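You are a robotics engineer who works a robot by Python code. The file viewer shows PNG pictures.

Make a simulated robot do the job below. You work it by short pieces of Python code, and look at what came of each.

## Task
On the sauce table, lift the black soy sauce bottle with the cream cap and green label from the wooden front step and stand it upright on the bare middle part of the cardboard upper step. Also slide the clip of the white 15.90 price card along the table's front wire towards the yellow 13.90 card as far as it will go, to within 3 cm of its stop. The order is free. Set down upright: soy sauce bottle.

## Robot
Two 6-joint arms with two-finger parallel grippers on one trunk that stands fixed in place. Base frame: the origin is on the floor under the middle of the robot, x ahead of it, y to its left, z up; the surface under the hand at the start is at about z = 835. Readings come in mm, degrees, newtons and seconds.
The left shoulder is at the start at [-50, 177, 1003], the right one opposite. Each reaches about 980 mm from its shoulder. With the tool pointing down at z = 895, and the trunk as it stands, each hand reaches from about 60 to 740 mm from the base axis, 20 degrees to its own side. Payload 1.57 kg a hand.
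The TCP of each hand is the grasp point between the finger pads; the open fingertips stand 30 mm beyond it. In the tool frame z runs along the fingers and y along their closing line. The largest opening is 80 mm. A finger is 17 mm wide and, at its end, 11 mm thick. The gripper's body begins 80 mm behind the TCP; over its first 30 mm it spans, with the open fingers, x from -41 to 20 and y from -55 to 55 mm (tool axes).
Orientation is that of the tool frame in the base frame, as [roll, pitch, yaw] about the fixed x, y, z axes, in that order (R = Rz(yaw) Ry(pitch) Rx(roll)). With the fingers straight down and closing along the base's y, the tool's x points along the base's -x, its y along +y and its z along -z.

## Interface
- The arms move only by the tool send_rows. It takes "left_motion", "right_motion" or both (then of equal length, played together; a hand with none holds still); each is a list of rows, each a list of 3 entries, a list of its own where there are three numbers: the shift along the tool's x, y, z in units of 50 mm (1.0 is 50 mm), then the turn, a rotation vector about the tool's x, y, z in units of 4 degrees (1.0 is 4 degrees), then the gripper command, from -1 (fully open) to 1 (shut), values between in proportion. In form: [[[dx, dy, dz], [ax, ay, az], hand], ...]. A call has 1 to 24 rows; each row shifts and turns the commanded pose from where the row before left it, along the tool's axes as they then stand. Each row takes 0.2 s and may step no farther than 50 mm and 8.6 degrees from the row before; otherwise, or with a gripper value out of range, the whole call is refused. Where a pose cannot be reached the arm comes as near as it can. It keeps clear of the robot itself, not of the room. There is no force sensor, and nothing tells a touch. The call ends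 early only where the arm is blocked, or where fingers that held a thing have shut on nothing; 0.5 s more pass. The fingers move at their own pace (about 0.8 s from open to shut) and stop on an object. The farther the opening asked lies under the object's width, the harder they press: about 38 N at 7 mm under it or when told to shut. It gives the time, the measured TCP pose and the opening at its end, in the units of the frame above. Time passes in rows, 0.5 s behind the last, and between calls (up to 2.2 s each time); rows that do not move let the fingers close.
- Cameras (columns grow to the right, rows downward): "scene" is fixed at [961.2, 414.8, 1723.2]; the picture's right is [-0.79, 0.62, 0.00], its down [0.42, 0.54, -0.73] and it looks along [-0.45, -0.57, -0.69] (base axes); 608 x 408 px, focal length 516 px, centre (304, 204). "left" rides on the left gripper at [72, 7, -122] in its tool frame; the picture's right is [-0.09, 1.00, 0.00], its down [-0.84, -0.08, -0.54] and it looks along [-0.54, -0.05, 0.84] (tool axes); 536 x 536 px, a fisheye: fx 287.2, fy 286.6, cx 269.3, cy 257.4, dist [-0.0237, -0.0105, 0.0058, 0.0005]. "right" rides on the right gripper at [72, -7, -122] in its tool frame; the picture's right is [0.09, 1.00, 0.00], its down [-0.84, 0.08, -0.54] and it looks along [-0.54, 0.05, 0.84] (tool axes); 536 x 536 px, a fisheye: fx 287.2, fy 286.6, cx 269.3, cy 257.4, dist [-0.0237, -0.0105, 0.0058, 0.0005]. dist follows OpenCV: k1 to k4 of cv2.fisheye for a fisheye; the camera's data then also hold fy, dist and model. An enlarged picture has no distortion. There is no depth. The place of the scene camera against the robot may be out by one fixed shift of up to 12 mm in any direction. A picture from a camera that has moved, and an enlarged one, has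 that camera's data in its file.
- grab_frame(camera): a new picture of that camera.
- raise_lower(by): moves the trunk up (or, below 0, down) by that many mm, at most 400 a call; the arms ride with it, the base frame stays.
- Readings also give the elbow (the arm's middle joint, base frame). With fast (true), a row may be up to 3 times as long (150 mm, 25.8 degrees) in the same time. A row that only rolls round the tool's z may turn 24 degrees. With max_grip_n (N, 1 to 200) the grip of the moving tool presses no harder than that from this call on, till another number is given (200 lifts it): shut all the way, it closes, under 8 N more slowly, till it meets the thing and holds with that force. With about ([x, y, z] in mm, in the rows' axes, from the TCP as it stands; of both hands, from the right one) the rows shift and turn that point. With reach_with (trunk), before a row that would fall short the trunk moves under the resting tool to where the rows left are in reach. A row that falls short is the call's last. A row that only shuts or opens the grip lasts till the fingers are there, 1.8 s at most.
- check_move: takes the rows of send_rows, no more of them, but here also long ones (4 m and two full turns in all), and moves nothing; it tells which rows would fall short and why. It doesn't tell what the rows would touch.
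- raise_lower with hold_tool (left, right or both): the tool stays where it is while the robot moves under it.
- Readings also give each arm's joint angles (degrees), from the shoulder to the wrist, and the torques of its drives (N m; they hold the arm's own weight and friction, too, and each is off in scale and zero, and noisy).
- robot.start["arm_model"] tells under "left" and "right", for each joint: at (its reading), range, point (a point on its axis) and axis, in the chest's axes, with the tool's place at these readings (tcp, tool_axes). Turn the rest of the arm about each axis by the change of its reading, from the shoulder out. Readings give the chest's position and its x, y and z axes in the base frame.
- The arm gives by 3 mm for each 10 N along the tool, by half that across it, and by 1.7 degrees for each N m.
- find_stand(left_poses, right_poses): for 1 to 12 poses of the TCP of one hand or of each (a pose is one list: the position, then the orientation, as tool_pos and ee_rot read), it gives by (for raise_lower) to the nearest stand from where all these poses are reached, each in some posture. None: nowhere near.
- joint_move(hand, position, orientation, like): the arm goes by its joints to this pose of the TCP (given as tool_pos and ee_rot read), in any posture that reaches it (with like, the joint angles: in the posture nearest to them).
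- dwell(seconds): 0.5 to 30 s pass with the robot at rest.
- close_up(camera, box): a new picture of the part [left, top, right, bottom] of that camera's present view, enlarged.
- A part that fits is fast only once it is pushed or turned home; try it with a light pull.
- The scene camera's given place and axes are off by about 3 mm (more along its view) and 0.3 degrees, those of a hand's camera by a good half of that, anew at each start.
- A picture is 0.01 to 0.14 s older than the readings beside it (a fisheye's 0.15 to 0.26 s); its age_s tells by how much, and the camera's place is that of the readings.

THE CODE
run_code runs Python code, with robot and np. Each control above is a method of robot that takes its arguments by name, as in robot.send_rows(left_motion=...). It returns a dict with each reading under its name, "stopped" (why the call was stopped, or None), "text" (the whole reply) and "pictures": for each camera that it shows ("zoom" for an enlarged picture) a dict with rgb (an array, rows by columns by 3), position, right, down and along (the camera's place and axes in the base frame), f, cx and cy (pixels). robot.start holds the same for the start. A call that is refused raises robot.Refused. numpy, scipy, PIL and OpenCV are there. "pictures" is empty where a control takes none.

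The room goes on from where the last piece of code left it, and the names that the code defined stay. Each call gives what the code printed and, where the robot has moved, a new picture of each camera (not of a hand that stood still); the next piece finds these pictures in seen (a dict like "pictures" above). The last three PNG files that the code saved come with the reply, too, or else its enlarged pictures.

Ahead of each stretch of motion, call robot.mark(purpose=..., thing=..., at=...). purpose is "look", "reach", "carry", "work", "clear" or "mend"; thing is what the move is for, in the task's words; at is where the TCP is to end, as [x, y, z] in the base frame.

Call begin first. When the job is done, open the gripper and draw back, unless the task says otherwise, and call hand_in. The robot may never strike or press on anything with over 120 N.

Request:
begin()

```text
The code runs in /workdir/runs/start0.
time: 0.0
left_tool_pos: [338.1, 93.1, 1342.1]
left_ee_rot: [-180.0, 0.0, 179.9]
left_width: 80.0
left_joint angles: [-15.2, 8.0, 0.0, 33.1, -2.0, 82.6, 15.4]
left_joint torques: [0.48, -11.79, 0.41, -5.47, -0.1, -0.1, 0.07]
left_elbow: [42.4, 163.9, 1334.2]
right_tool_pos: [326.6, -122.7, 1333.9]
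right_ee_rot: [-180.0, 0.0, -180.0]
right_width: 79.8
right_joint angles: [-10.0, 2.5, 0.0, 36.8, -1.3, 82.5, 10.0]
right_joint torques: [-0.65, -11.04, 0.59, -6.97, 0.03, 0.15, -0.05]
right_elbow: [12.2, -174.7, 1341.2]
trunk travel left (down, up): [-284.0, 43.0]
chest position: [-79.2, -1.0, 1007.3]
chest axes: [[0.9911, 0.0004, -0.1328], [-0.0004, 1.0, 0.0], [0.1328, 0.0001, 0.9911]]
at 0 s; pictures: scene, right, left
```

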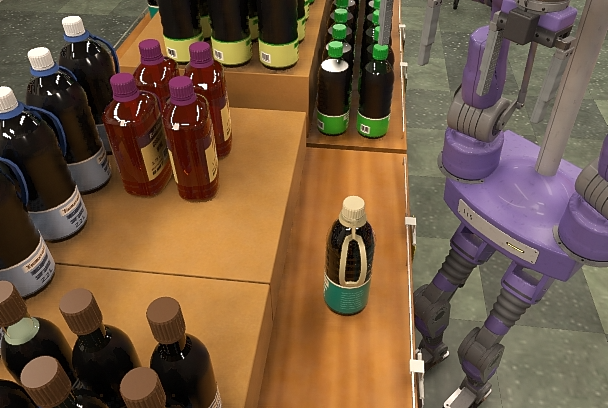

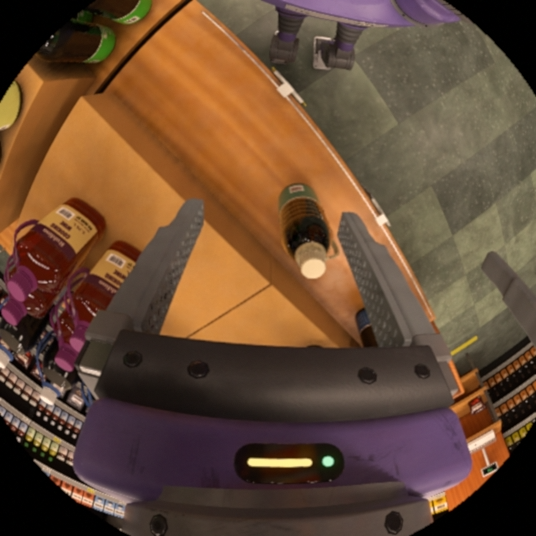

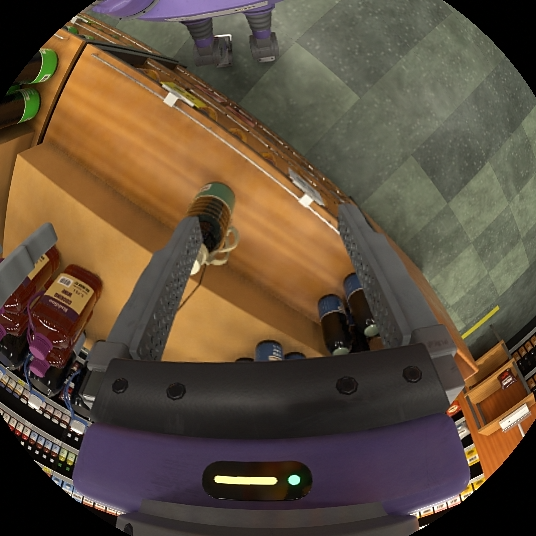

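```python
import json
s=robot.start
for k,v in s.items():
    if k not in('pictures',): print(k, v)
for c,p in s['pictures'].items():
    print(c,{k:v for k,v in p.items() if k!='rgb'})
r=robot.close_up(camera='scene',box=[280,170,450,340])
print({k:v for k,v in r['pictures']['zoom'].items() if k!='rgb'})
r2=robot.close_up(camera='left',box=[130,50,360,280])
r3=robot.close_up(camera='right',box=[240,60,440,300])
```

```text
stopped None
text time: 0.0
left_tool_pos: [338.1, 93.1, 1342.1]
left_ee_rot: [-180.0, 0.0, 179.9]
left_width: 80.0
left_joint angles: [-15.2, 8.0, 0.0, 33.1, -2.0, 82.6, 15.4]
left_joint torques: [0.48, -11.79, 0.41, -5.47, -0.1, -0.1, 0.07]
left_elbow: [42.4, 163.9, 1334.2]
right_tool_pos: [326.6, -122.7, 1333.9]
right_ee_rot: [-180.0, 0.0, -180.0]
right_width: 79.8
right_joint angles: [-10.0, 2.5, 0.0, 36.8, -1.3, 82.5, 10.0]
right_joint torques: [-0.65, -11.04, 0.59, -6.97, 0.03, 0.15, -0.05]
right_elbow: [12.2, -174.7, 1341.2]
trunk travel left (down, up): [-284.0, 43.0]
chest position: [-79.2, -1.0, 1007.3]
chest axes: [[0.9911, 0.0004, -0.1328], [-0.0004, 1.0, 0.0], [0.1328, 0.0001, 0.9911]]
time 0.0
left_tool_pos [338.1, 93.1, 1342.1]
left_ee_rot [-180.0, 0.0, 179.9]
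left_width 80.0
left_joint angles [-15.2, 8.0, 0.0, 33.1, -2.0, 82.6, 15.4]
left_joint torques [0.48, -11.79, 0.41, -5.47, -0.1, -0.1, 0.07]
left_elbow [42.4, 163.9, 1334.2]
right_tool_pos [326.6, -122.7, 1333.9]
right_ee_rot [-180.0, 0.0, -180.0]
right_width 79.8
right_joint angles [-10.0, 2.5, 0.0, 36.8, -1.3, 82.5, 10.0]
right_joint torques [-0.65, -11.04, 0.59, -6.97, 0.03, 0.15, -0.05]
right_elbow [12.2, -174.7, 1341.2]
trunk travel left (down, up) [-284.0, 43.0]
chest position [-79.2, -1.0, 1007.3]
chest axes [[0.9911, 0.0004, -0.1328], [-0.0004, 1.0, 0.0], [0.1328, 0.0001, 0.9911]]
arm_model {'left': {'at': [-15.2, 8.04, 0.0, 33.12, -2.01, 82.63, 15.35], 'range': [[-129.0, 129.0], [-52.0, 84.0], [0.0, 0.0], [28.0, 167.0], [-164.0, 164.0], [-115.0, 115.0], [-172.0, 172.0]], 'point': [[30.0, 176.6, -161.9], [30.0, 176.6, 0.0], [43.9, 172.8, 102.0], [76.3, 164.0, 339.8], [243.4, 118.6, 605.2], [339.9, 92.4, 605.2], [348.5, 92.4, 540.7]], 'axis': [[0.0, 0.0, 1.0], [0.0, 0.0, 0.0], [0.0, 0.0, 0.0], [0.0, 0.0, 0.0], [-0.965, 0.2622, 0.0], [0.262, 0.9644, 0.0351], [-0.1328, 0.0, 0.9911]], 'slides': [False, False, False, False, False, False, False], 'tcp': [369.1, 92.4, 387.1], 'tool_axes': [[-0.9911, -0.0004, -0.1328], [-0.0004, 1.0, -0.0001], [0.1328, 0.0, -0.9911]]}, 'right': {'at': [-9.97, 2.55, 0.0, 36.85, -1.33, 82.46, 10.04], 'range': [[-129.0, 129.0], [-52.0, 84.0], [0.0, 0.0], [28.0, 167.0], [-164.0, 164.0], [-115.0, 115.0], [-172.0, 172.0]], 'point': [[30.0, -176.6, -161.9], [30.0, -176.6, 0.0], [34.5, -175.8, 102.9], [45.0, -173.9, 342.9], [232.1, -141.0, 596.4], [330.6, -123.7, 596.4], [339.3, -123.7, 532.0]], 'axis': [[0.0, 0.0, -1.0], [0.0, 0.0, 0.0], [0.0, 0.0, 0.0], [0.0, 0.0, 0.0], [0.9849, 0.1732, 0.0], [-0.1731, 0.9846, -0.0232], [0.1332, 0.0, -0.9911]],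 'slides': [False, False, False, False, False, False, False], 'tcp': [359.9, -123.7, 378.3], 'tool_axes': [[-0.9911, -0.0004, -0.1332], [-0.0004, 1.0, 0.0], [0.1332, 0.0, -0.9911]]}}
scene {'position': array([ 961.2,  414.8, 1723.2]), 'right': array([-0.7863,  0.6179,  0.    ]), 'down': array([ 0.4237,  0.5392, -0.7278]), 'along': array([-0.4497, -0.5723, -0.6858]), 'f': 516.3, 'cx': 304.0, 'cy': 204.0, 'age_s': 0.04}
right {'position': array([ 254. , -130.7, 1456.6]), 'right': array([-9.290e-02,  9.957e-01,  9.000e-04]), 'down': array([0.8361, 0.0776, 0.543 ]), 'along': array([ 0.5406,  0.0512, -0.8397]), 'f': 287.2, 'cx': 269.3, 'cy': 257.4, 'fy': 286.6, 'dist': array([-0.0237, -0.0105,  0.0058,  0.0005]), 'model': 'fisheye', 'age_s': 0.232}
left {'position': array([ 266.9,   97. , 1464.3]), 'right': array([9.080e-02, 9.958e-01, 8.000e-04]), 'down': array([ 0.8371, -0.0767,  0.5416]), 'along': array([ 0.5394, -0.0485, -0.8406]), 'f': 287.2, 'cx': 269.3, 'cy': 257.4, 'fy': 286.6, 'dist': array([-0.0237, -0.0105,  0.0058,  0.0005]), 'model': 'fisheye', 'age_s': 0.165}
{'position': array([ 961.2,  414.8, 1723.2]), 'right': array([-0.7863,  0.6179,  0.    ]), 'down': array([ 0.4237,  0.5392, -0.7278]), 'along': array([-0.4497, -0.5723, -0.6858]), 'f': 1239.0, 'cx': 157.6, 'cy': 81.6, 'age_s': 0.04}
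at 0 s; pictures: 002_zoom.png, 003_zoom.png, 004_zoom.png
```

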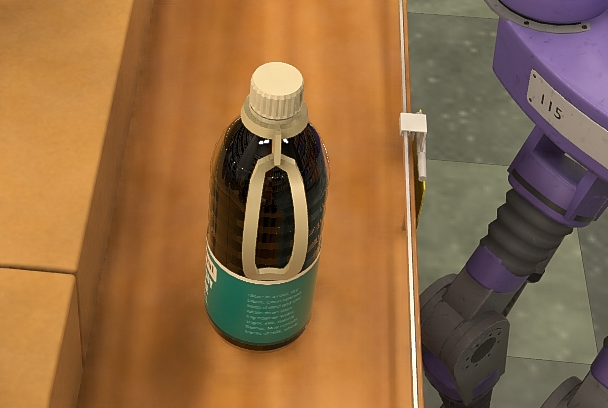

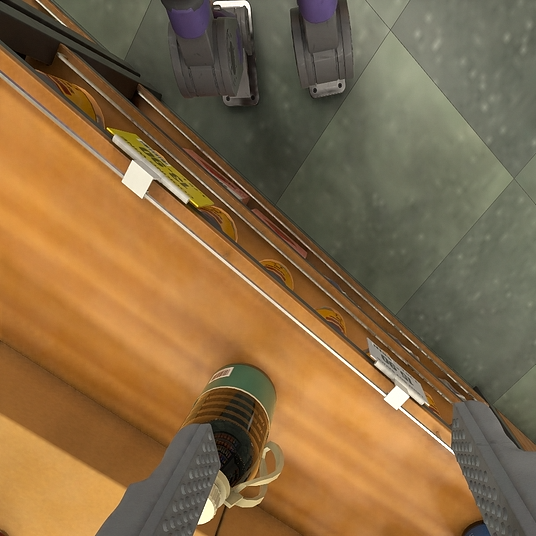

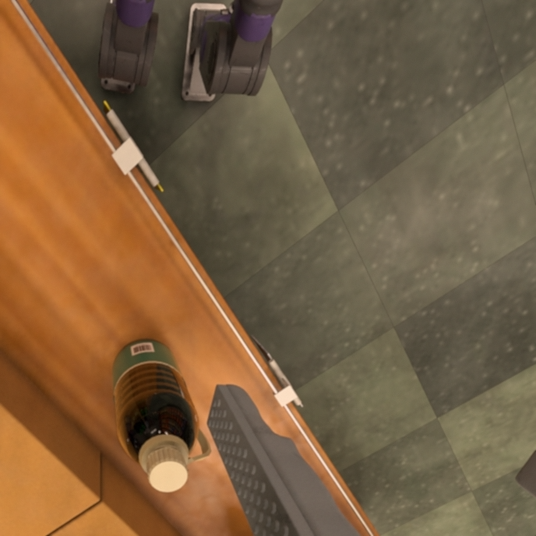

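```python
import cv2
from PIL import Image
from scipy.spatial.transform import Rotation as Rot
np.set_printoptions(precision=1,suppress=True)
def ray(p,u,v):
    if p.get('model')=='fisheye' and p.get('dist') is not None:
        K=np.array([[p['f'],0,p['cx']],[0,p['fy'],p['cy']],[0,0,1.]])
        x,y=cv2.fisheye.undistortPoints(np.array([[[u,v]]],float),K,np.array(p['dist'],float))[0,0]
    else:
        x=(u-p['cx'])/p['f']; y=(v-p['cy'])/p.get('fy',p['f'])
    d=x*np.array(p['right'])+y*np.array(p['down'])+np.array(p['along'])
    return np.array(p['position'],float),d/np.linalg.norm(d)
def proj(p,X):
    d=np.array(X,float)-p['position']
    c=np.array([d@p['right'],d@p['down'],d@p['along']])
    if p.get('model')=='fisheye' and p.get('dist') is not None:
        r=np.hypot(c[0],c[1]); th=np.arctan2(r,c[2]); k=p['dist']
        td=th*(1+k[0]*th**2+k[1]*th**4+k[2]*th**6+k[3]*th**8)
        return np.array([p['cx']+p['f']*td*c[0]/r,p['cy']+p['fy']*td*c[1]/r])
    return np.array([p['cx']+p['f']*c[0]/c[2],p['cy']+p.get('fy',p['f'])*c[1]/c[2]])
def onz(p,u,v,z):
    o,d=ray(p,u,v); return o+d*(z-o[2])/d[2]
def tri(*obs):
    A=np.zeros((3,3));b=np.zeros(3);R=[]
    for p,u,v in obs:
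        o,d=ray(p,u,v);M=np.eye(3)-np.outer(d,d);A+=M;b+=M@o;R.append((o,M))
    X=np.linalg.solve(A,b)
    return X,[round(float(np.linalg.norm(M@(X-o))),1) for o,M in R]
def zoom(cam,box):
    return robot.close_up(camera=cam,box=[int(b) for b in box])['pictures']['zoom']
S0=s['pictures']
Zs,Zl,Zr=r['pictures']['zoom'],r2['pictures']['zoom'],r3['pictures']['zoom']
for z in (Zl,Zr): print({k:v for k,v in z.items() if k!='rgb'})
print('cap top',tri((Zs,277,78),(Zr,168,476)))
print('yellow clip',tri((Zs,413,122),(Zl,137,179),(Zr,127,156)))
print('white clip',tri((S0['scene'],417,366),(Zl,397,398),(Zr,286,397)))
Z1=zoom('left',[275,160,335,220])
Z2=zoom('scene',[380,340,460,408])
Z3=zoom('right',[355,185,405,235])
```

```text
{'position': array([ 266.9,   97. , 1464.3]), 'right': array([0.1, 1. , 0. ]), 'down': array([ 0.8, -0.1,  0.5]), 'along': array([ 0.5, -0. , -0.8]), 'f': 480.9, 'cx': 333.6, 'cy': 494.1, 'age_s': 0.165}
{'position': array([ 254. , -130.7, 1456.6]), 'right': array([-0.1,  1. ,  0. ]), 'down': array([0.8, 0.1, 0.5]), 'along': array([ 0.5,  0.1, -0.8]), 'f': 449.1, 'cx': 98.1, 'cy': 458.1, 'age_s': 0.232}
cap top (array([ 490.2,  -43.5, 1112.5]), [1.2, 1.2])
yellow clip (array([ 242.2, -101. ,  870.8]), [2.1, 3.5, 2.0])
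white clip (array([505.1, 162.1, 869.6]), [2.6, 4.3, 2.1])
at 0 s; pictures: 005_zoom.png, 006_zoom.png, 007_zoom.png
```

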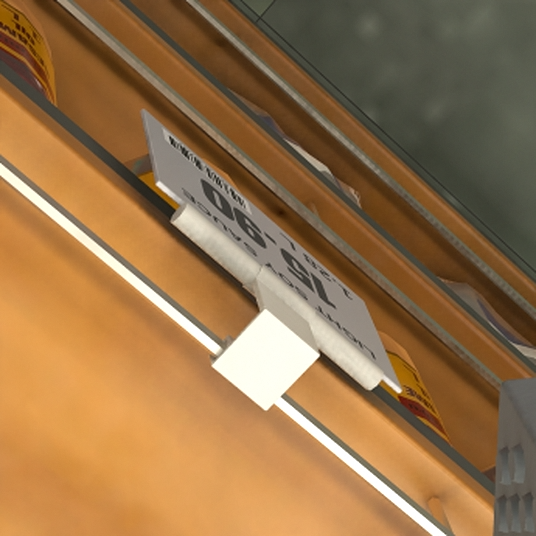

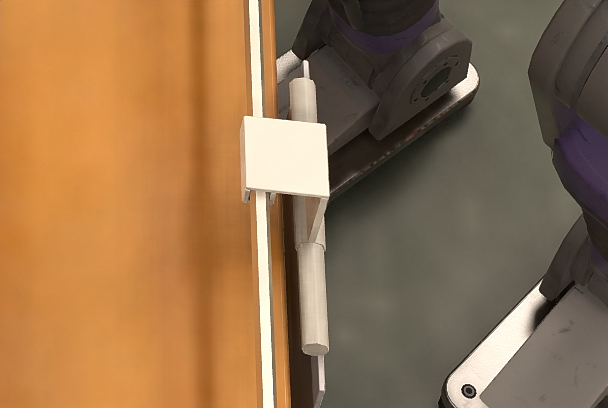

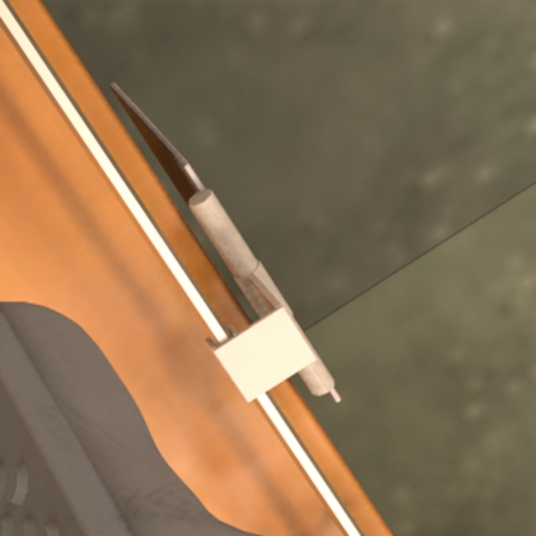

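```python
np.set_printoptions(precision=2,suppress=True)
# corners: A inner/toward yellow, B outer/toward yellow, C outer/away, D inner/away
cs={'A':((212,366),(243,117),(214,349)),'B':((266,309),(326,124),(284,307)),'C':((319,353),(329,195),(316,362)),'D':((267,410),(246,188),(249,401))}
for k,(a,b,c) in cs.items():
    print(k,tri((Z1,*a),(Z2,*b),(Z3,*c)),tri((Z1,*a),(Z3,*c)))
print('bar end near yellow',tri((Z1,179,213),(Z2,302,80),(Z3,201,198)))
print('bar end far',tri((Z1,374,381),(Z2,316,349),(Z3,324,388)))
Z4=zoom('left',[150,70,230,150])
Z5=zoom('left',[210,115,290,195])
Z6=zoom('scene',[360,200,470,275])
```

```text
A (array([504.81, 144.76, 868.18]), [4.8, 2.4, 2.9]) (array([499.86, 140.28, 880.94]), [2.9, 2.9])
B (array([487.59, 162.05, 869.3 ]), [4.7, 2.8, 2.4]) (array([483.2, 157.1, 881.8]), [2.6, 2.6])
C (array([504.39, 178.43, 869.1 ]), [4.4, 2.8, 1.7]) (array([499.45, 172.93, 882.13]), [1.7, 1.7])
D (array([521.47, 161.69, 868.29]), [4.6, 2.4, 2.7]) (array([516.08, 156.8 , 881.23]), [2.6, 2.6])
bar end near yellow (array([465.04, 138.18, 839.02]), [4.5, 2.5, 2.4])
bar end far (array([527.85, 201.07, 837.37]), [5.1, 3.0, 2.4])
at 0 s; pictures: 008_zoom.png, 009_zoom.png, 010_zoom.png
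```

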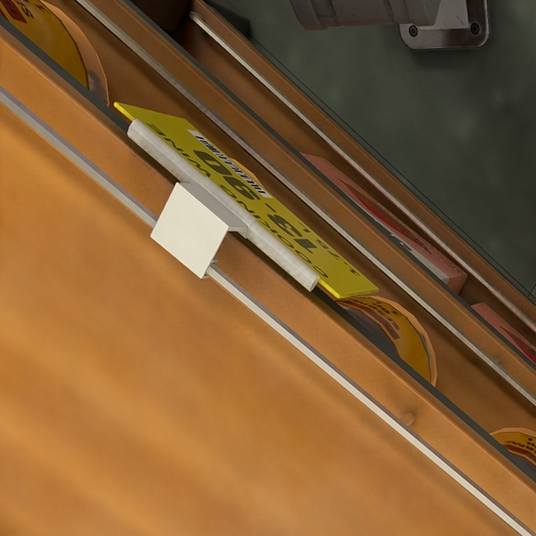

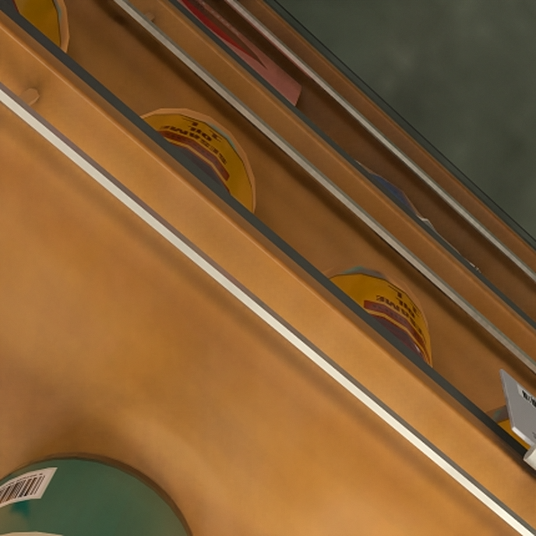

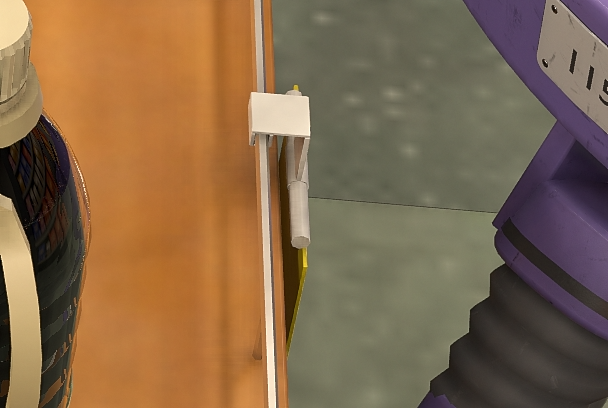

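```python
print('post base',tri((Z4,409,418),(Z6,258,356)), onz(Z4,409,418,835),onz(Z5,31,95,835))
print('post2 base', onz(Z1,437,502,835))
Z7=zoom('right',[262,62,312,112])
Z8=zoom('right',[265,175,365,285])
Z9=zoom('scene',[270,190,450,320])
```

```text
post base (array([324.07, -31.37, 836.38]), [3.6, 3.6]) [325.43 -35.1  835.  ] [325.43 -35.17 835.  ]
post2 base [578.37 219.38 835.  ]
at 0 s; pictures: 011_zoom.png, 012_zoom.png, 013_zoom.png
```

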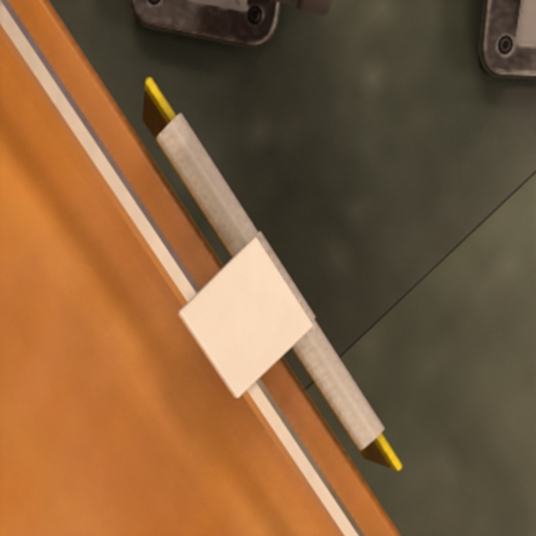

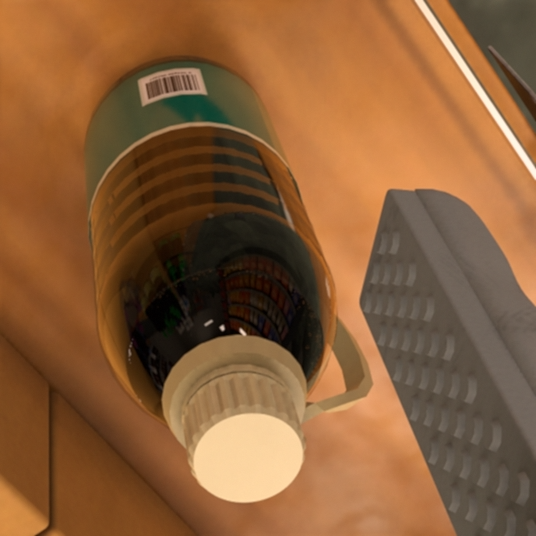

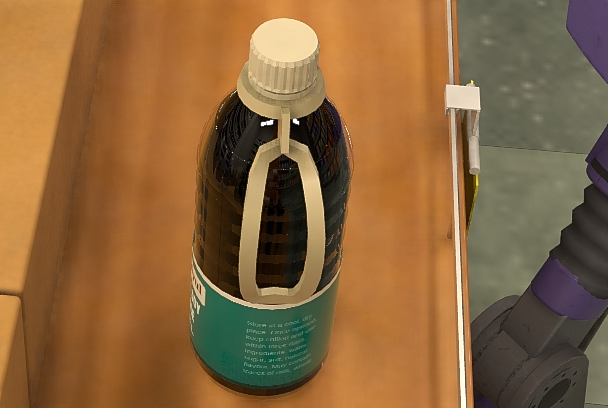

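```python
Z10=zoom('scene',[0,80,400,408])
Z11=zoom('right',[40,70,320,350])
Z12=zoom('left',[160,160,300,300])
```

```text
at 0 s; pictures: 014_zoom.png, 015_zoom.png, 016_zoom.png
```

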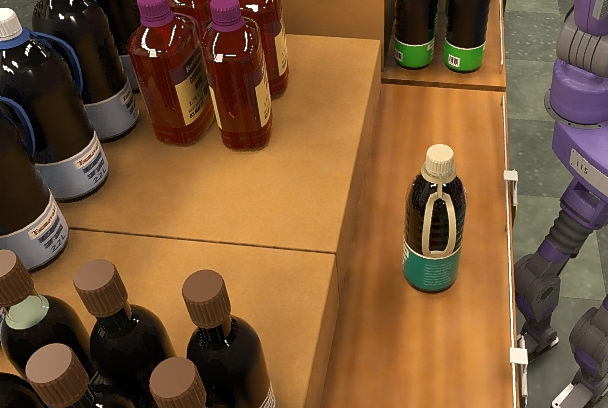

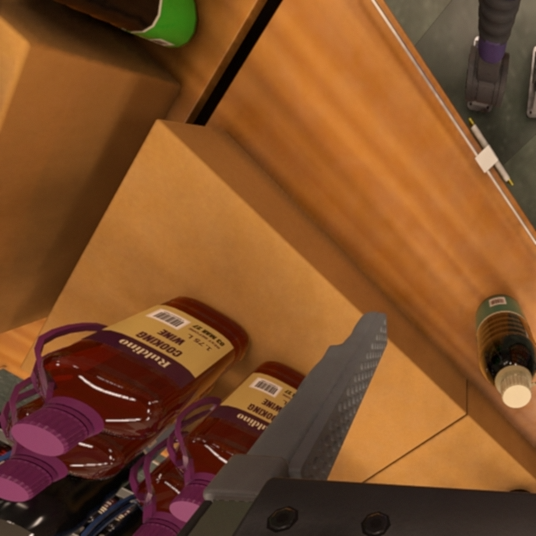

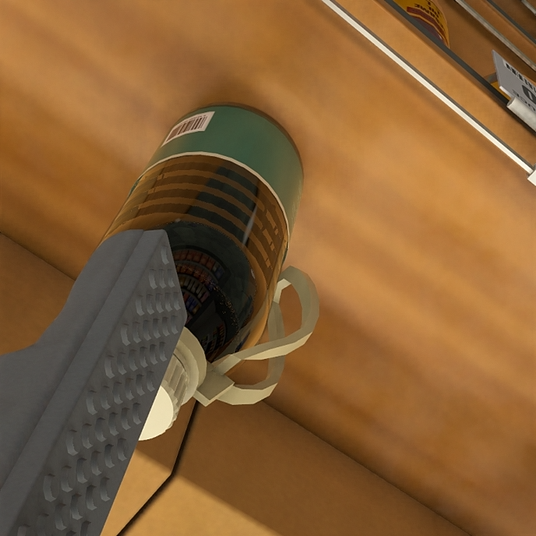

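```python
from scipy.optimize import least_squares
obs={}
for k,(a,b,c) in cs.items(): obs['w'+k]=[('l',Z1,a),('s',Z2,b),('r',Z3,c)]
obs['yA']=[('l',Z4,(151,236)),('r',Z7,(180,313)),('s',Z6,(250,93))]
obs['yB']=[('l',Z4,(178,183)),('r',Z7,(256,238)),('s',Z6,(308,97))]
obs['yC']=[('l',Z4,(228,227)),('r',Z7,(312,323)),('s',Z6,(310,136))]
obs['yD']=[('l',Z4,(202,278)),('r',Z7,(238,397)),('s',Z6,(252,132))]
obs['cap']=[('r',Z8,(248,457)),('s',Z9,(285,40))]
obs['seam']=[('s',Z10,(335,254)),('r',Z11,(467,414)),('l',Z12,(173,474))]
obs['corner']=[('s',Z10,(380,40)),('r',Z11,(157,120)),('l',S0['left'],(17,156))]
obs['barcode']=[('r',Z8,(171,87)),('l',Z12,(188,128))]
obs['post']=[('l',Z4,(409,418)),('s',Z6,(258,356))]
obs['wbar1']=[('l',Z1,(179,213)),('s',Z2,(302,80)),('r',Z3,(201,198))]
obs['wbar2']=[('l',Z1,(374,381)),('s',Z2,(316,349)),('r',Z3,(324,388))]
obs['wcardT1']=[('l',Z1,(157,182)),('s',Z2,(306,61)),('r',Z3,(187,166))]
obs['wcardB1']=[('l',Z1,(143,109)),('r',Z3,(113,83))]
obs['wcardT2']=[('l',Z1,(400,391)),('r',Z3,(338,402))]
obs['ycardT2']=[('l',Z4,(337,299)),('r',Z7,(400,470)),('s',Z6,(305,266))]
obs['ycardT1']=[('l',Z4,(114,103)),('r',Z7,(148,78)),('s',Z6,(296,85))]
def adj(p,d):
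    R=Rot.from_rotvec(np.radians(d[3:])).as_matrix();q=dict(p)
    q['position']=p['position']+d[:3]
    for k in('right','down','along'): q[k]=R@p[k]
    return q
def bundle(obs,cams,sig,extra=None):
    names=list(obs)
    X0=np.array([tri(*[(p,*uv) for c,p,uv in obs[n]])[0] for n in names])
    nc=len(cams)
    def f(x):
        D={c:x[6*i:6*i+6] for i,c in enumerate(cams)};X=x[6*nc:].reshape(-1,3);res=[]
        for c in cams: res+=list(D[c]/sig[c])
        for n,Xn in zip(names,X):
            for c,p,uv in obs[n]:
                sg=np.hypot(1.2,p['f']*0.0006)
                res+=list((proj(adj(p,D[c]),Xn)-uv)/sg)
        if extra: res+=extra(dict(zip(names,X)))
        return np.array(res)
    o=least_squares(f,np.r_[np.zeros(6*nc),X0.ravel()],loss='soft_l1')
    C=np.linalg.inv(o.jac.T@o.jac);sd=np.sqrt(np.diag(C))
    D={c:o.x[6*i:6*i+6] for i,c in enumerate(cams)}
    return D,dict(zip(names,o.x[6*nc:].reshape(-1,3))),dict(zip(names,sd[6*nc:].reshape(-1,3))),o
sig={'s':np.array([7,7,7,.3,.3,.3]),'l':np.array([1.7,1.7,1.7,.25,.25,.25]),'r':np.array([1.7,1.7,1.7,.25,.25,.25])}
D,P,SD,o=bundle(obs,'slr',sig)
print(D,o.cost)
for n in P: print(n,P[n],SD[n])
wc=np.mean([P['w'+k] for k in 'ABCD'],0);yc=np.mean([P['y'+k] for k in 'ABCD'],0)
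u=(wc-yc);print(u,np.linalg.norm(u),np.degrees(np.arctan2(u[1],u[0])))
```

```text
{'s': array([-2.44, -0.96, -4.23, -0.17, -0.12, -0.03]), 'l': array([-0.85,  0.97, -0.53,  0.31,  0.11,  0.02]), 'r': array([ 1.06, -0.89,  0.79, -0.01, -0.07, -0.08])} 8.110450193508079
wA [505.64 145.42 867.57] [3.07 3.04 5.51]
wB [488.43 162.67 868.58] [2.98 3.11 5.48]
wC [505.17 178.99 868.41] [3.09 3.19 5.49]
wD [522.25 162.3  867.77] [3.15 3.12 5.48]
yA [ 242.84 -117.28  867.2 ] [2.48 2.67 6.19]
yB [ 225.89 -100.16  867.58] [2.52 2.63 6.17]
yC [242.08 -83.93 867.22] [2.48 2.59 6.09]
yD [ 259.29 -100.55  867.04] [2.45 2.63 6.1 ]
cap [ 492.1   -43.33 1112.37] [2.88 2.19 3.62]
seam [645.11 -92.15 960.75] [3.9  2.71 5.23]
corner [ 242.57 -493.92  963.7 ] [2.85 6.49 7.45]
barcode [450.35 -55.26 881.76] [2.89 2.58 6.07]
post [323.41 -30.58 833.28] [2.54 2.71 6.3 ]
wbar1 [465.83 138.86 838.11] [2.92 3.08 5.8 ]
wbar2 [528.62 201.59 837.07] [3.24 3.39 5.77]
wcardT1 [457.07 133.08 833.2 ] [2.89 3.06 5.85]
wcardB1 [457.26 134.2  746.38] [3.27 3.49 7.8 ]
wcardT2 [535.43 210.96 831.95] [3.55 3.65 6.5 ]
ycardT2 [272.31 -52.38 834.05] [2.5  2.65 6.34]
ycardT1 [ 194.05 -129.77  832.75] [2.73 2.81 6.73]
[262.85 262.82   0.82] 371.7075035657459 44.99741029442089
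at 0 s; pictures: none, as the robot has not moved
```

```python
U=np.array([1,1,0])/2**.5;N=np.array([1,-1,0])/2**.5;EZ=np.array([0,0,1.])
def T(X): X=np.array(X,float);return np.array([X@U,X@N,X[2]])
def B(u,n,z): return u*U+n*N+z*EZ
for n in P: print(n,T(P[n]))
Z13=zoom('scene',[315,188,395,250])
Z14=zoom('right',[285,232,345,287])
# top view of upper step
a=adj(S0['scene'],D['s'])
us=np.arange(-250,1000,2.);ns=np.arange(1100,200,-2.)
UU,NN=np.meshgrid(us,ns)
X=UU[...,None]*U+NN[...,None]*N+961*EZ-a['position']
mx=(a['cx']+a['f']*(X@a['right'])/(X@a['along'])).astype('f');my=(a['cy']+a['f']*(X@a['down'])/(X@a['along'])).astype('f')
im=cv2.remap(a['rgb'],mx,my,cv2.INTER_LINEAR)
for uu in range(-200,1000,100):
    cv2.line(im,(int((uu+250)/2),0),(int((uu+250)/2),450),(0,255,255),1);cv2.putText(im,str(uu),(int((uu+250)/2)+2,445),0,.35,(255,255,255))
for nn in range(300,1100,100):
    cv2.line(im,(0,int((1100-nn)/2)),(625,int((1100-nn)/2)),(0,255,255),1);cv2.putText(im,str(nn),(2,int((1100-nn)/2)-2),0,.35,(255,255,255))
Image.fromarray(cv2.resize(im,None,fx=1.6,fy=1.6)).save('top.png')
```

```text
wA [460.37 254.71 867.57]
wB [460.4  230.35 868.58]
wC [483.77 230.64 868.41]
wD [484.05 254.53 867.77]
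yA [ 88.78 254.64 867.2 ]
yB [ 88.9  230.56 867.58]
yC [111.83 230.53 867.22]
yD [112.25 254.44 867.04]
cap [ 317.33  378.61 1112.37]
seam [391.   521.32 960.75]
corner [-177.73  520.78  963.7 ]
barcode [279.38 357.52 881.76]
post [207.06 250.3  833.28]
wbar1 [427.59 231.2  838.11]
wbar2 [516.34 231.25 837.07]
wcardT1 [417.3  229.09 833.2 ]
wcardB1 [418.22 228.44 746.38]
wcardT2 [527.78 229.44 831.95]
ycardT2 [155.52 229.59 834.05]
ycardT1 [ 45.45 228.97 832.75]
at 0 s; pictures: top.png
```

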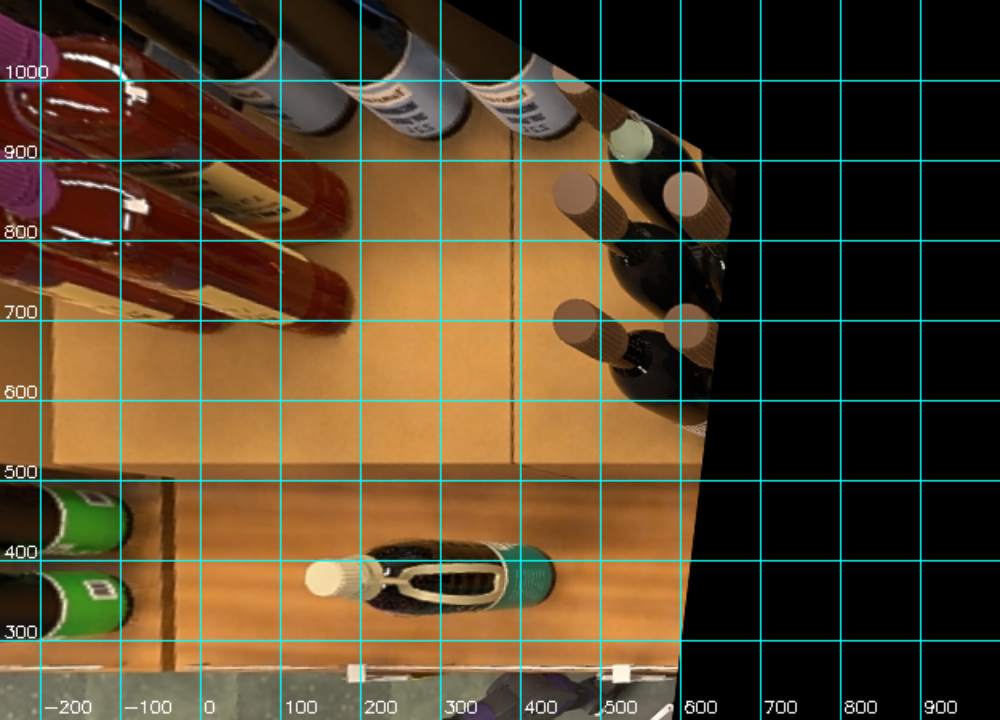

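```python
Image.fromarray(cv2.resize(Z13['rgb'],None,fx=2,fy=2,interpolation=cv2.INTER_CUBIC)).save('a.png')
Image.fromarray(Z14['rgb']).save('b.png')
Z15=zoom('left',[215,255,395,380])
Image.fromarray(Z15['rgb']).save('c.png')
```

```text
at 0 s; pictures: a.png, b.png, c.png
```

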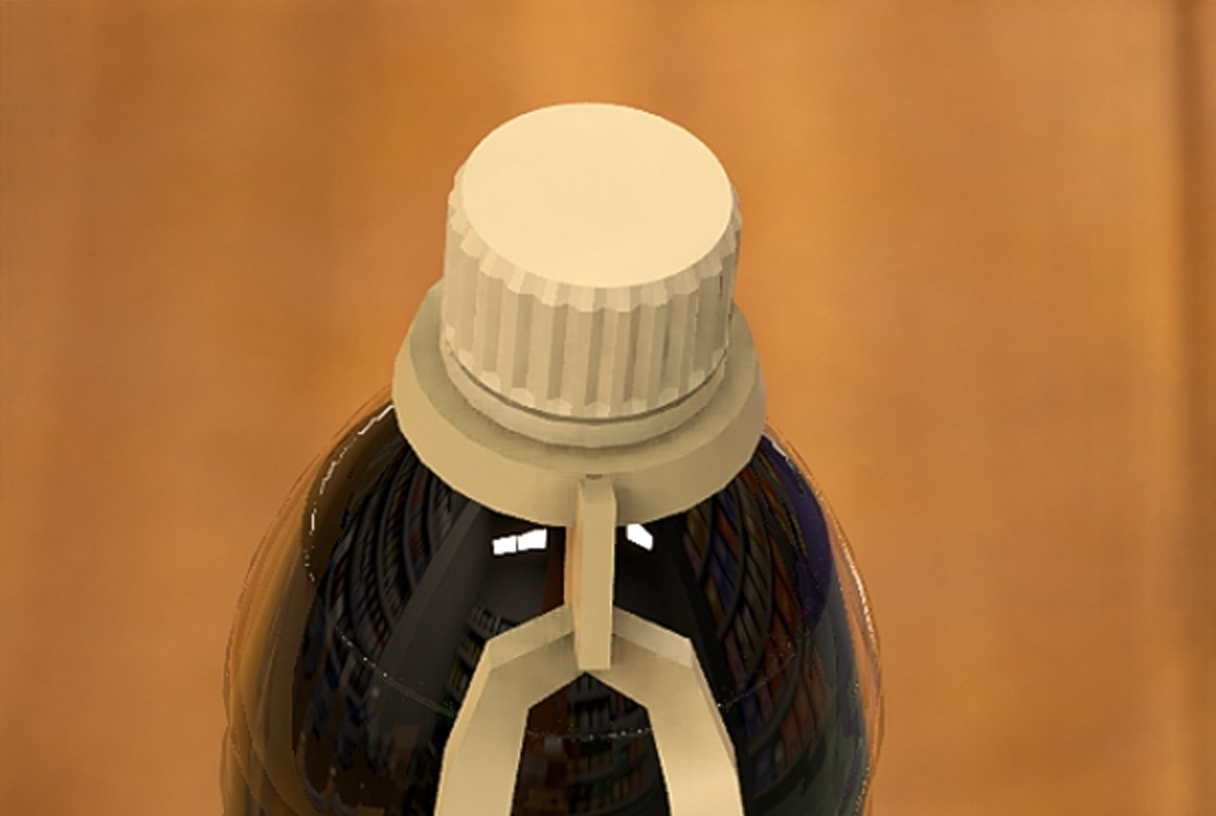

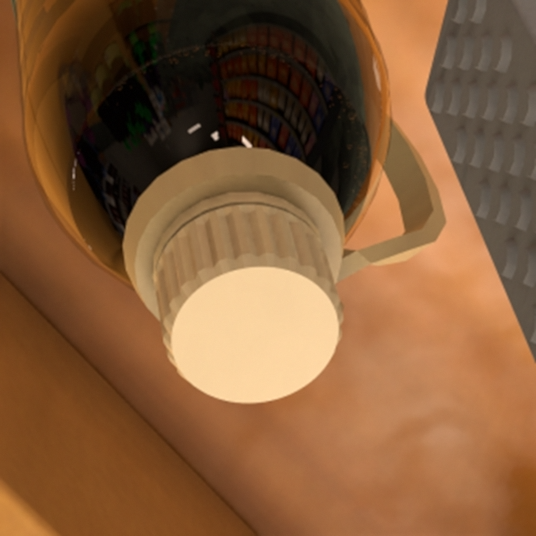

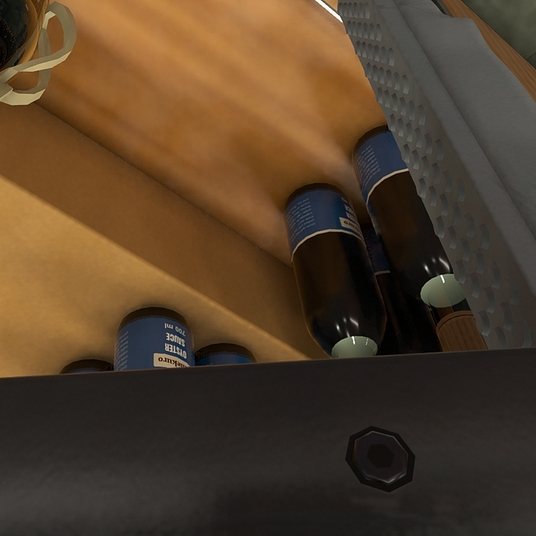

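```python
a13=adj(Z13,D['s']);a14=adj(Z14,D['r']);a9=adj(Z9,D['s']);a12=adj(Z12,D['l']);a15=adj(Z15,D['l']);a8=adj(Z8,D['r'])
cap,e=tri((a13,597/2,194/2),(a14,255,334));print(cap,e)
def rad(p,u,v,c=cap):
    o,d=ray(p,u,v);t=((c-o)[:2]@d[:2])/(d[:2]@d[:2]);X=o+t*d;return np.linalg.norm((X-c)[:2]),X[2]
def oncyl(p,u,v,R,c=cap):
    o,d=ray(p,u,v);w=(o-c)[:2];A=d[:2]@d[:2];b=w@d[:2];t=(-b-np.sqrt(b*b-A*(w@w-R*R)))/A;return (o+t*d)[2]
print('cap',rad(a13,446/2,230/2),rad(a13,740/2,240/2))
print('collar',rad(a13,393/2,390/2),rad(a13,766/2,405/2))
print('body',rad(a13,224/2,720/2),rad(a13,884/2,720/2),rad(a9,191,300),rad(a9,338,300))
print('cap top edge',oncyl(a13,595/2,308/2,19.5),'cap bottom',oncyl(a13,588/2,420/2,19),'ring',oncyl(a13,586/2,446/2,19),'collar top',oncyl(a13,570/2,476/2,23),'collar bot',oncyl(a13,560/2,526/2,25.5))
print('bottom',oncyl(a9,255,396,43))
print('handle',tri((a13,594/2,668/2),(a12,205,404)))
print('oyster upper', T(onz(a15,155,308,961)),T(onz(a15,85,360,961)),T(onz(a15,225,344,961)))
print('oyster lower', T(onz(a15,313,184,835)),T(onz(a15,375,128,835)))
a10=adj(Z10,D['s'])
for uv in[(205,284),(97,274),(50,364),(177,376)]:
    print([T(onz(a10,*uv,z)) for z in (1200,1230,1260)])
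```

```text
[ 492.04  -43.25 1112.53] [0.0, 0.0]
cap (np.float64(19.347338160476642), np.float64(1104.3244084717226)) (np.float64(19.034527146179027), np.float64(1107.0499982472836))
collar (np.float64(25.036805044069006), np.float64(1074.3605251862573)) (np.float64(24.79339742093254), np.float64(1077.7097546189912))
body (np.float64(46.07162117235286), np.float64(1008.3441127233214)) (np.float64(45.8454125425788), np.float64(1020.8974798887781)) (np.float64(46.465079086049684), np.float64(879.6688063606422)) (np.float64(47.23951486534368), np.float64(895.0237482945541))
cap top edge 1110.6506346624142 cap bottom 1089.8069063032042 ring 1084.9830604832932 collar top 1083.2284116447318 collar bot 1076.2627499717132
bottom 838.3011521520419
handle (array([ 519.38,  -18.56, 1069.21]), [8.1, 8.1])
oyster upper [633.94 564.51 961.  ] [628.56 671.64 961.  ] [723.94 560.56 961.  ]
oyster lower [734.24 414.66 835.  ] [729.01 321.37 835.  ]
[array([ 624.93,  597.82, 1200.  ]), array([ 644.91,  585.53, 1230.  ]), array([ 664.89,  573.25, 1260.  ])]
[array([ 625.81,  707.45, 1200.  ]), array([ 645.74,  688.82, 1230.  ]), array([ 665.67,  670.2 , 1260.  ])]
[array([ 722.53,  706.56, 1200.  ]), array([ 736.87,  687.99, 1230.  ]), array([ 751.21,  669.42, 1260.  ])]
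[array([ 720.37,  591.91, 1200.  ]), array([ 734.84,  579.97, 1230.  ]), array([ 749.3 ,  568.02, 1260.  ])]
at 0 s; pictures: none, as the robot has not moved
```

```python
def RM(rpy): return Rot.from_euler('xyz',rpy,degrees=True).as_matrix()
def toolR(head,tilt):
    # fingers along heading, tilt degrees below horizontal, camera below/behind
    h,t=np.radians(head),np.radians(tilt)
    z=np.array([np.cos(h)*np.cos(t),np.sin(h)*np.cos(t),-np.sin(t)]);y=np.array([-np.sin(h),np.cos(h),0]);return np.c_[np.cross(y,z),y,z]
def rpy(R): return [float(v) for v in Rot.from_matrix(R).as_euler('xyz',degrees=True)]
Zf=zoom('left',[300,190,470,360])
Rl=RM(s['left_ee_rot']);pl=np.array(s['left_tool_pos'])
zs=np.arange(-80,45,.125);xs=np.arange(40,-40,-.125)
ZZ,XX=np.meshgrid(zs,xs)
X=pl+XX[...,None]*Rl[:,0]+40*Rl[:,1]+ZZ[...,None]*Rl[:,2]-Zf['position']
mx=(Zf['cx']+Zf['f']*(X@Zf['right'])/(X@Zf['along'])).astype('f');my=(Zf['cy']+Zf['f']*(X@Zf['down'])/(X@Zf['along'])).astype('f')
im=cv2.remap(Zf['rgb'],mx,my,cv2.INTER_LINEAR)
for zz in range(-70,45,10): cv2.line(im,((zz+80)*8,0),((zz+80)*8,640),(0,255,255),1);cv2.putText(im,str(zz),((zz+80)*8+2,635),0,.4,(255,255,255))
for xx in range(-30,40,10): cv2.line(im,(0,(40-xx)*8),(1000,(40-xx)*8),(0,255,255),1);cv2.putText(im,str(xx),(2,(40-xx)*8-2),0,.4,(255,255,255))
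Image.fromarray(im).save('pad.png')
g=np.r_[cap[:2],1102];tg=B(340,670,1102+126)
print(g,tg)
for tilt in (20,30,40):
    print(tilt,robot.find_stand(right_poses=[list(g)+rpy(toolR(14,tilt)),list(g+160*EZ)+rpy(toolR(14,tilt)),list(tg+35*EZ)+rpy(toolR(-4,tilt)),list(tg)+rpy(toolR(-4,tilt))])['text'])
```

```text
[ 492.04  -43.25 1102.  ] [ 714.18 -233.35 1228.  ]
20 by: 0.0
30 by: 0.0
40 by: 0.0
at 0 s; pictures: scene, pad.png
```

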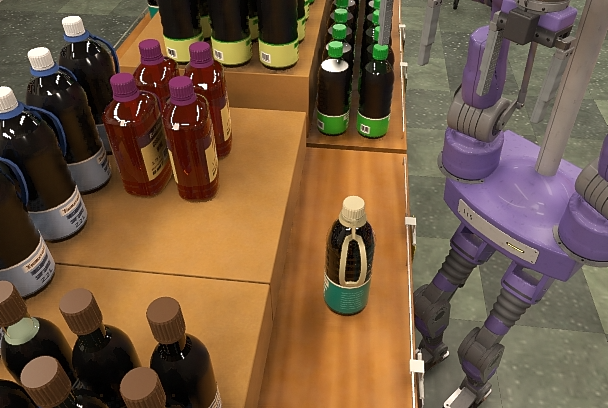

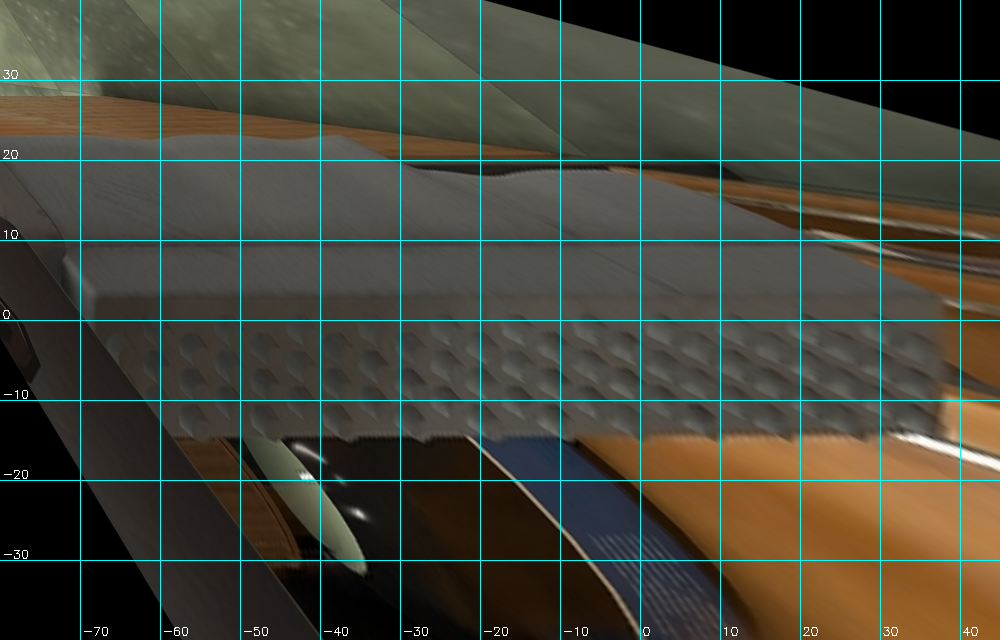

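```python
from scipy.spatial.transform import Slerp
from scipy.interpolate import BSpline
cmd={h:(np.array(s[h+'_tool_pos']),RM(s[h+'_ee_rot'])) for h in('left','right')}
grip={'left':-1.,'right':-1.}
def ease(n,a=0.3):
    t=(np.arange(n)+.5)/n;v=np.minimum(1,np.minimum(t,1-t)/a);v=np.sin(v*np.pi/2);return np.cumsum(v)/v.sum()
def path(h,pts,R1,n,g1=None,rspan=(0,1),a=0.3):
    p0,R0=cmd[h];C=np.array([p0]+[np.array(p,float) for p in pts]);k=min(2,len(C)-1)
    kn=np.r_[[0]*k,np.linspace(0,1,len(C)-k+1),[1]*k];Q=BSpline(kn,C,k)(np.linspace(0,1,600))
    L=np.r_[0,np.cumsum(np.linalg.norm(np.diff(Q,axis=0),axis=1))];L/=max(L[-1],1e-9)
    sl=Slerp([0,1],Rot.from_matrix([R0,R1]));out=[];g0=grip[h];g1=g0 if g1 is None else g1
    for e in ease(n,a):
        p=np.array([np.interp(e,L,Q[:,i]) for i in range(3)]);w=float(np.clip((e-rspan[0])/(rspan[1]-rspan[0]),0,1))
        out.append((p,sl(w).as_matrix(),g0+(g1-g0)*w))
    return out
def torows(h,poses):
    p,R=cmd[h];rows=[]
    for q,Rq,gg in poses:
        rows.append([[float(v) for v in R.T@(q-p)/50],[float(v) for v in Rot.from_matrix(R.T@Rq).as_rotvec(degrees=True)/4],float(np.clip(gg,-1,1))]);p,R=q,Rq
    return rows
def chk(h,poses):
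    rows=torows(h,poses);print('max step',max(np.linalg.norm(r[0])*50 for r in rows),max(np.linalg.norm(r[1])*4 for r in rows))
    c=robot.check_move(**{h+'_motion':rows});print(c['text']);return c
def go(h,poses,**kw):
    global last
    last=robot.send_rows(**{h+'_motion':torows(h,poses)},**kw)
    cmd[h]=poses[-1][:2];grip[h]=poses[-1][2]
    print('stopped',last['stopped'],'t',last['time']);print('cmd',cmd[h][0],np.round(rpy(cmd[h][1]),1))
    for k in('tool_pos','ee_rot','width','joint angles','joint torques'):print(k,last[h+'_'+k])
    print('chest',last['chest position'])
    if last['stopped']: print(last['text']);cmd[h]=(np.array(last[h+'_tool_pos']),RM(last[h+'_ee_rot']))
    return last
Rg=toolR(14,30);pre=g-75*Rg[:,2]
ps=path('right',[g-150*Rg[:,2],pre],Rg,12,rspan=(0,.95))
c=chk('right',ps);print({k:v for k,v in c.items() if k not in('text','pictures')})
```

```text
max step 24.77886359154601 6.866336625751788
every row is in reach
{'stopped': None, 'every row is in reach': ''}
at 0 s; pictures: scene
```

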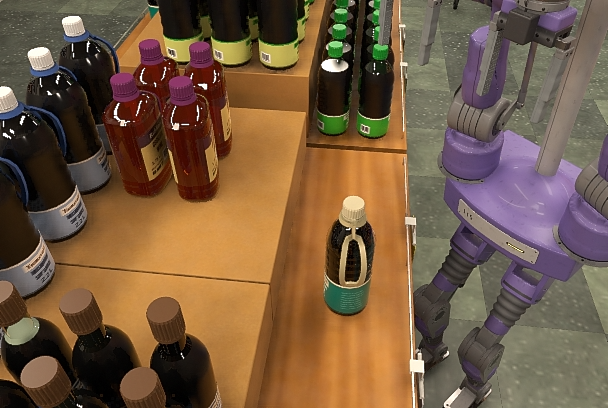

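```python
robot.mark(purpose='reach',thing='soy sauce bottle',at=[float(v) for v in g])
go('right',ps)
Z16=zoom('right',[150,130,400,380])
Z17=zoom('scene',[290,90,500,330])
```

```text
stopped None t 2.9
cmd [ 429.02  -58.97 1139.5 ] [-180.   60. -166.]
tool_pos [431.3, -61.0, 1139.5]
ee_rot [179.9, 60.0, -166.1]
width 79.8
joint angles [-15.0, -25.3, 0.0, 94.8, -4.5, 22.6, 3.0]
joint torques [-0.25, -6.11, 0.63, -10.59, 0.09, -0.72, -0.09]
chest [-79.2, -1.0, 1007.3]
at 3 s; pictures: scene, right, 028_zoom.png, 029_zoom.png
```

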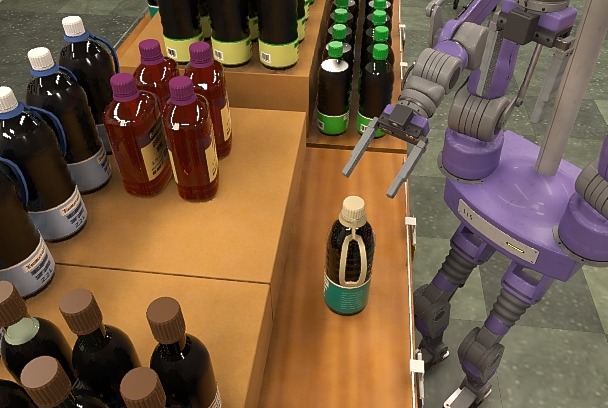

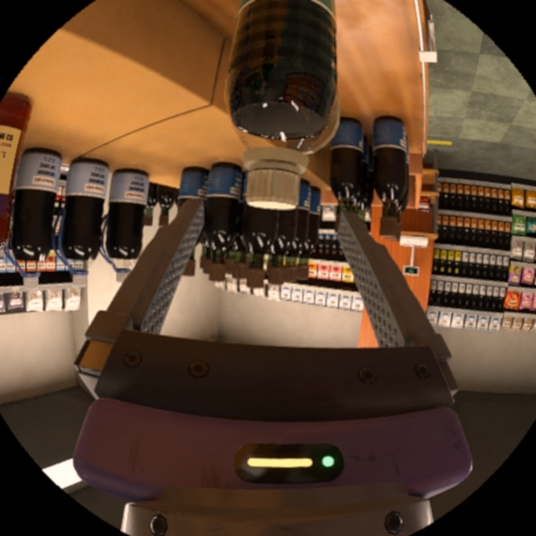

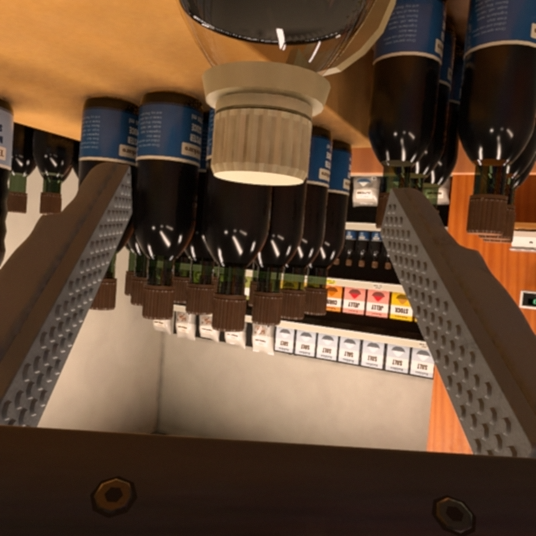

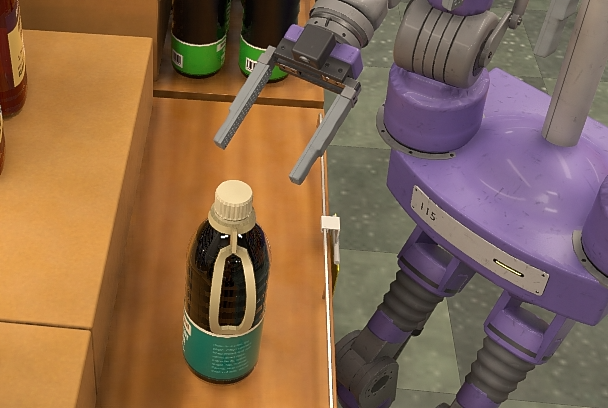

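```python
S1=dict(seen);st1=last
Z18=zoom('right',[170,20,270,120])
Z19=zoom('right',[395,20,465,90])
Z20=zoom('scene',[320,150,440,230])
a16=adj(Z16,D['r'])
print('cap pred',proj(Z16,cap),proj(a16,cap))
print(tri((Z16,258,178),(a13,597/2,194/2),(a14,255,334)))
print(tri((Z16,258,178),(Z14,255,334)))
pm=np.array(last['right_tool_pos']);Rm=RM(last['right_ee_rot'])
print('cam in tool',Rm.T@(Z16['position']-pm))
a20=adj(Z20,D['s'])
for y in(-40,40):
    for x in(8.5,-8.5):
        X=pm+Rm@[x,y,30];print(x,y,proj(Z16,X),proj(a20,X))
```

```text
cap pred [256.37 182.68] [260.28 180.08]
(array([ 491.97,  -43.17, 1111.55]), [1.0, 0.7, 0.6])
(array([ 491.02,  -42.38, 1110.77]), [0.6, 0.6])
cam in tool [  73.02   -6.19 -124.08]
8.5 -40 [125.88 169.9 ] [139.17 145.72]
-8.5 -40 [128.04 218.76] [127.66 126.06]
8.5 40 [379.15 191.26] [333.58 238.54]
-8.5 40 [368.02 237.89] [324.91 219.65]
at 3 s; pictures: 031_zoom.png, 032_zoom.png, 033_zoom.png
```

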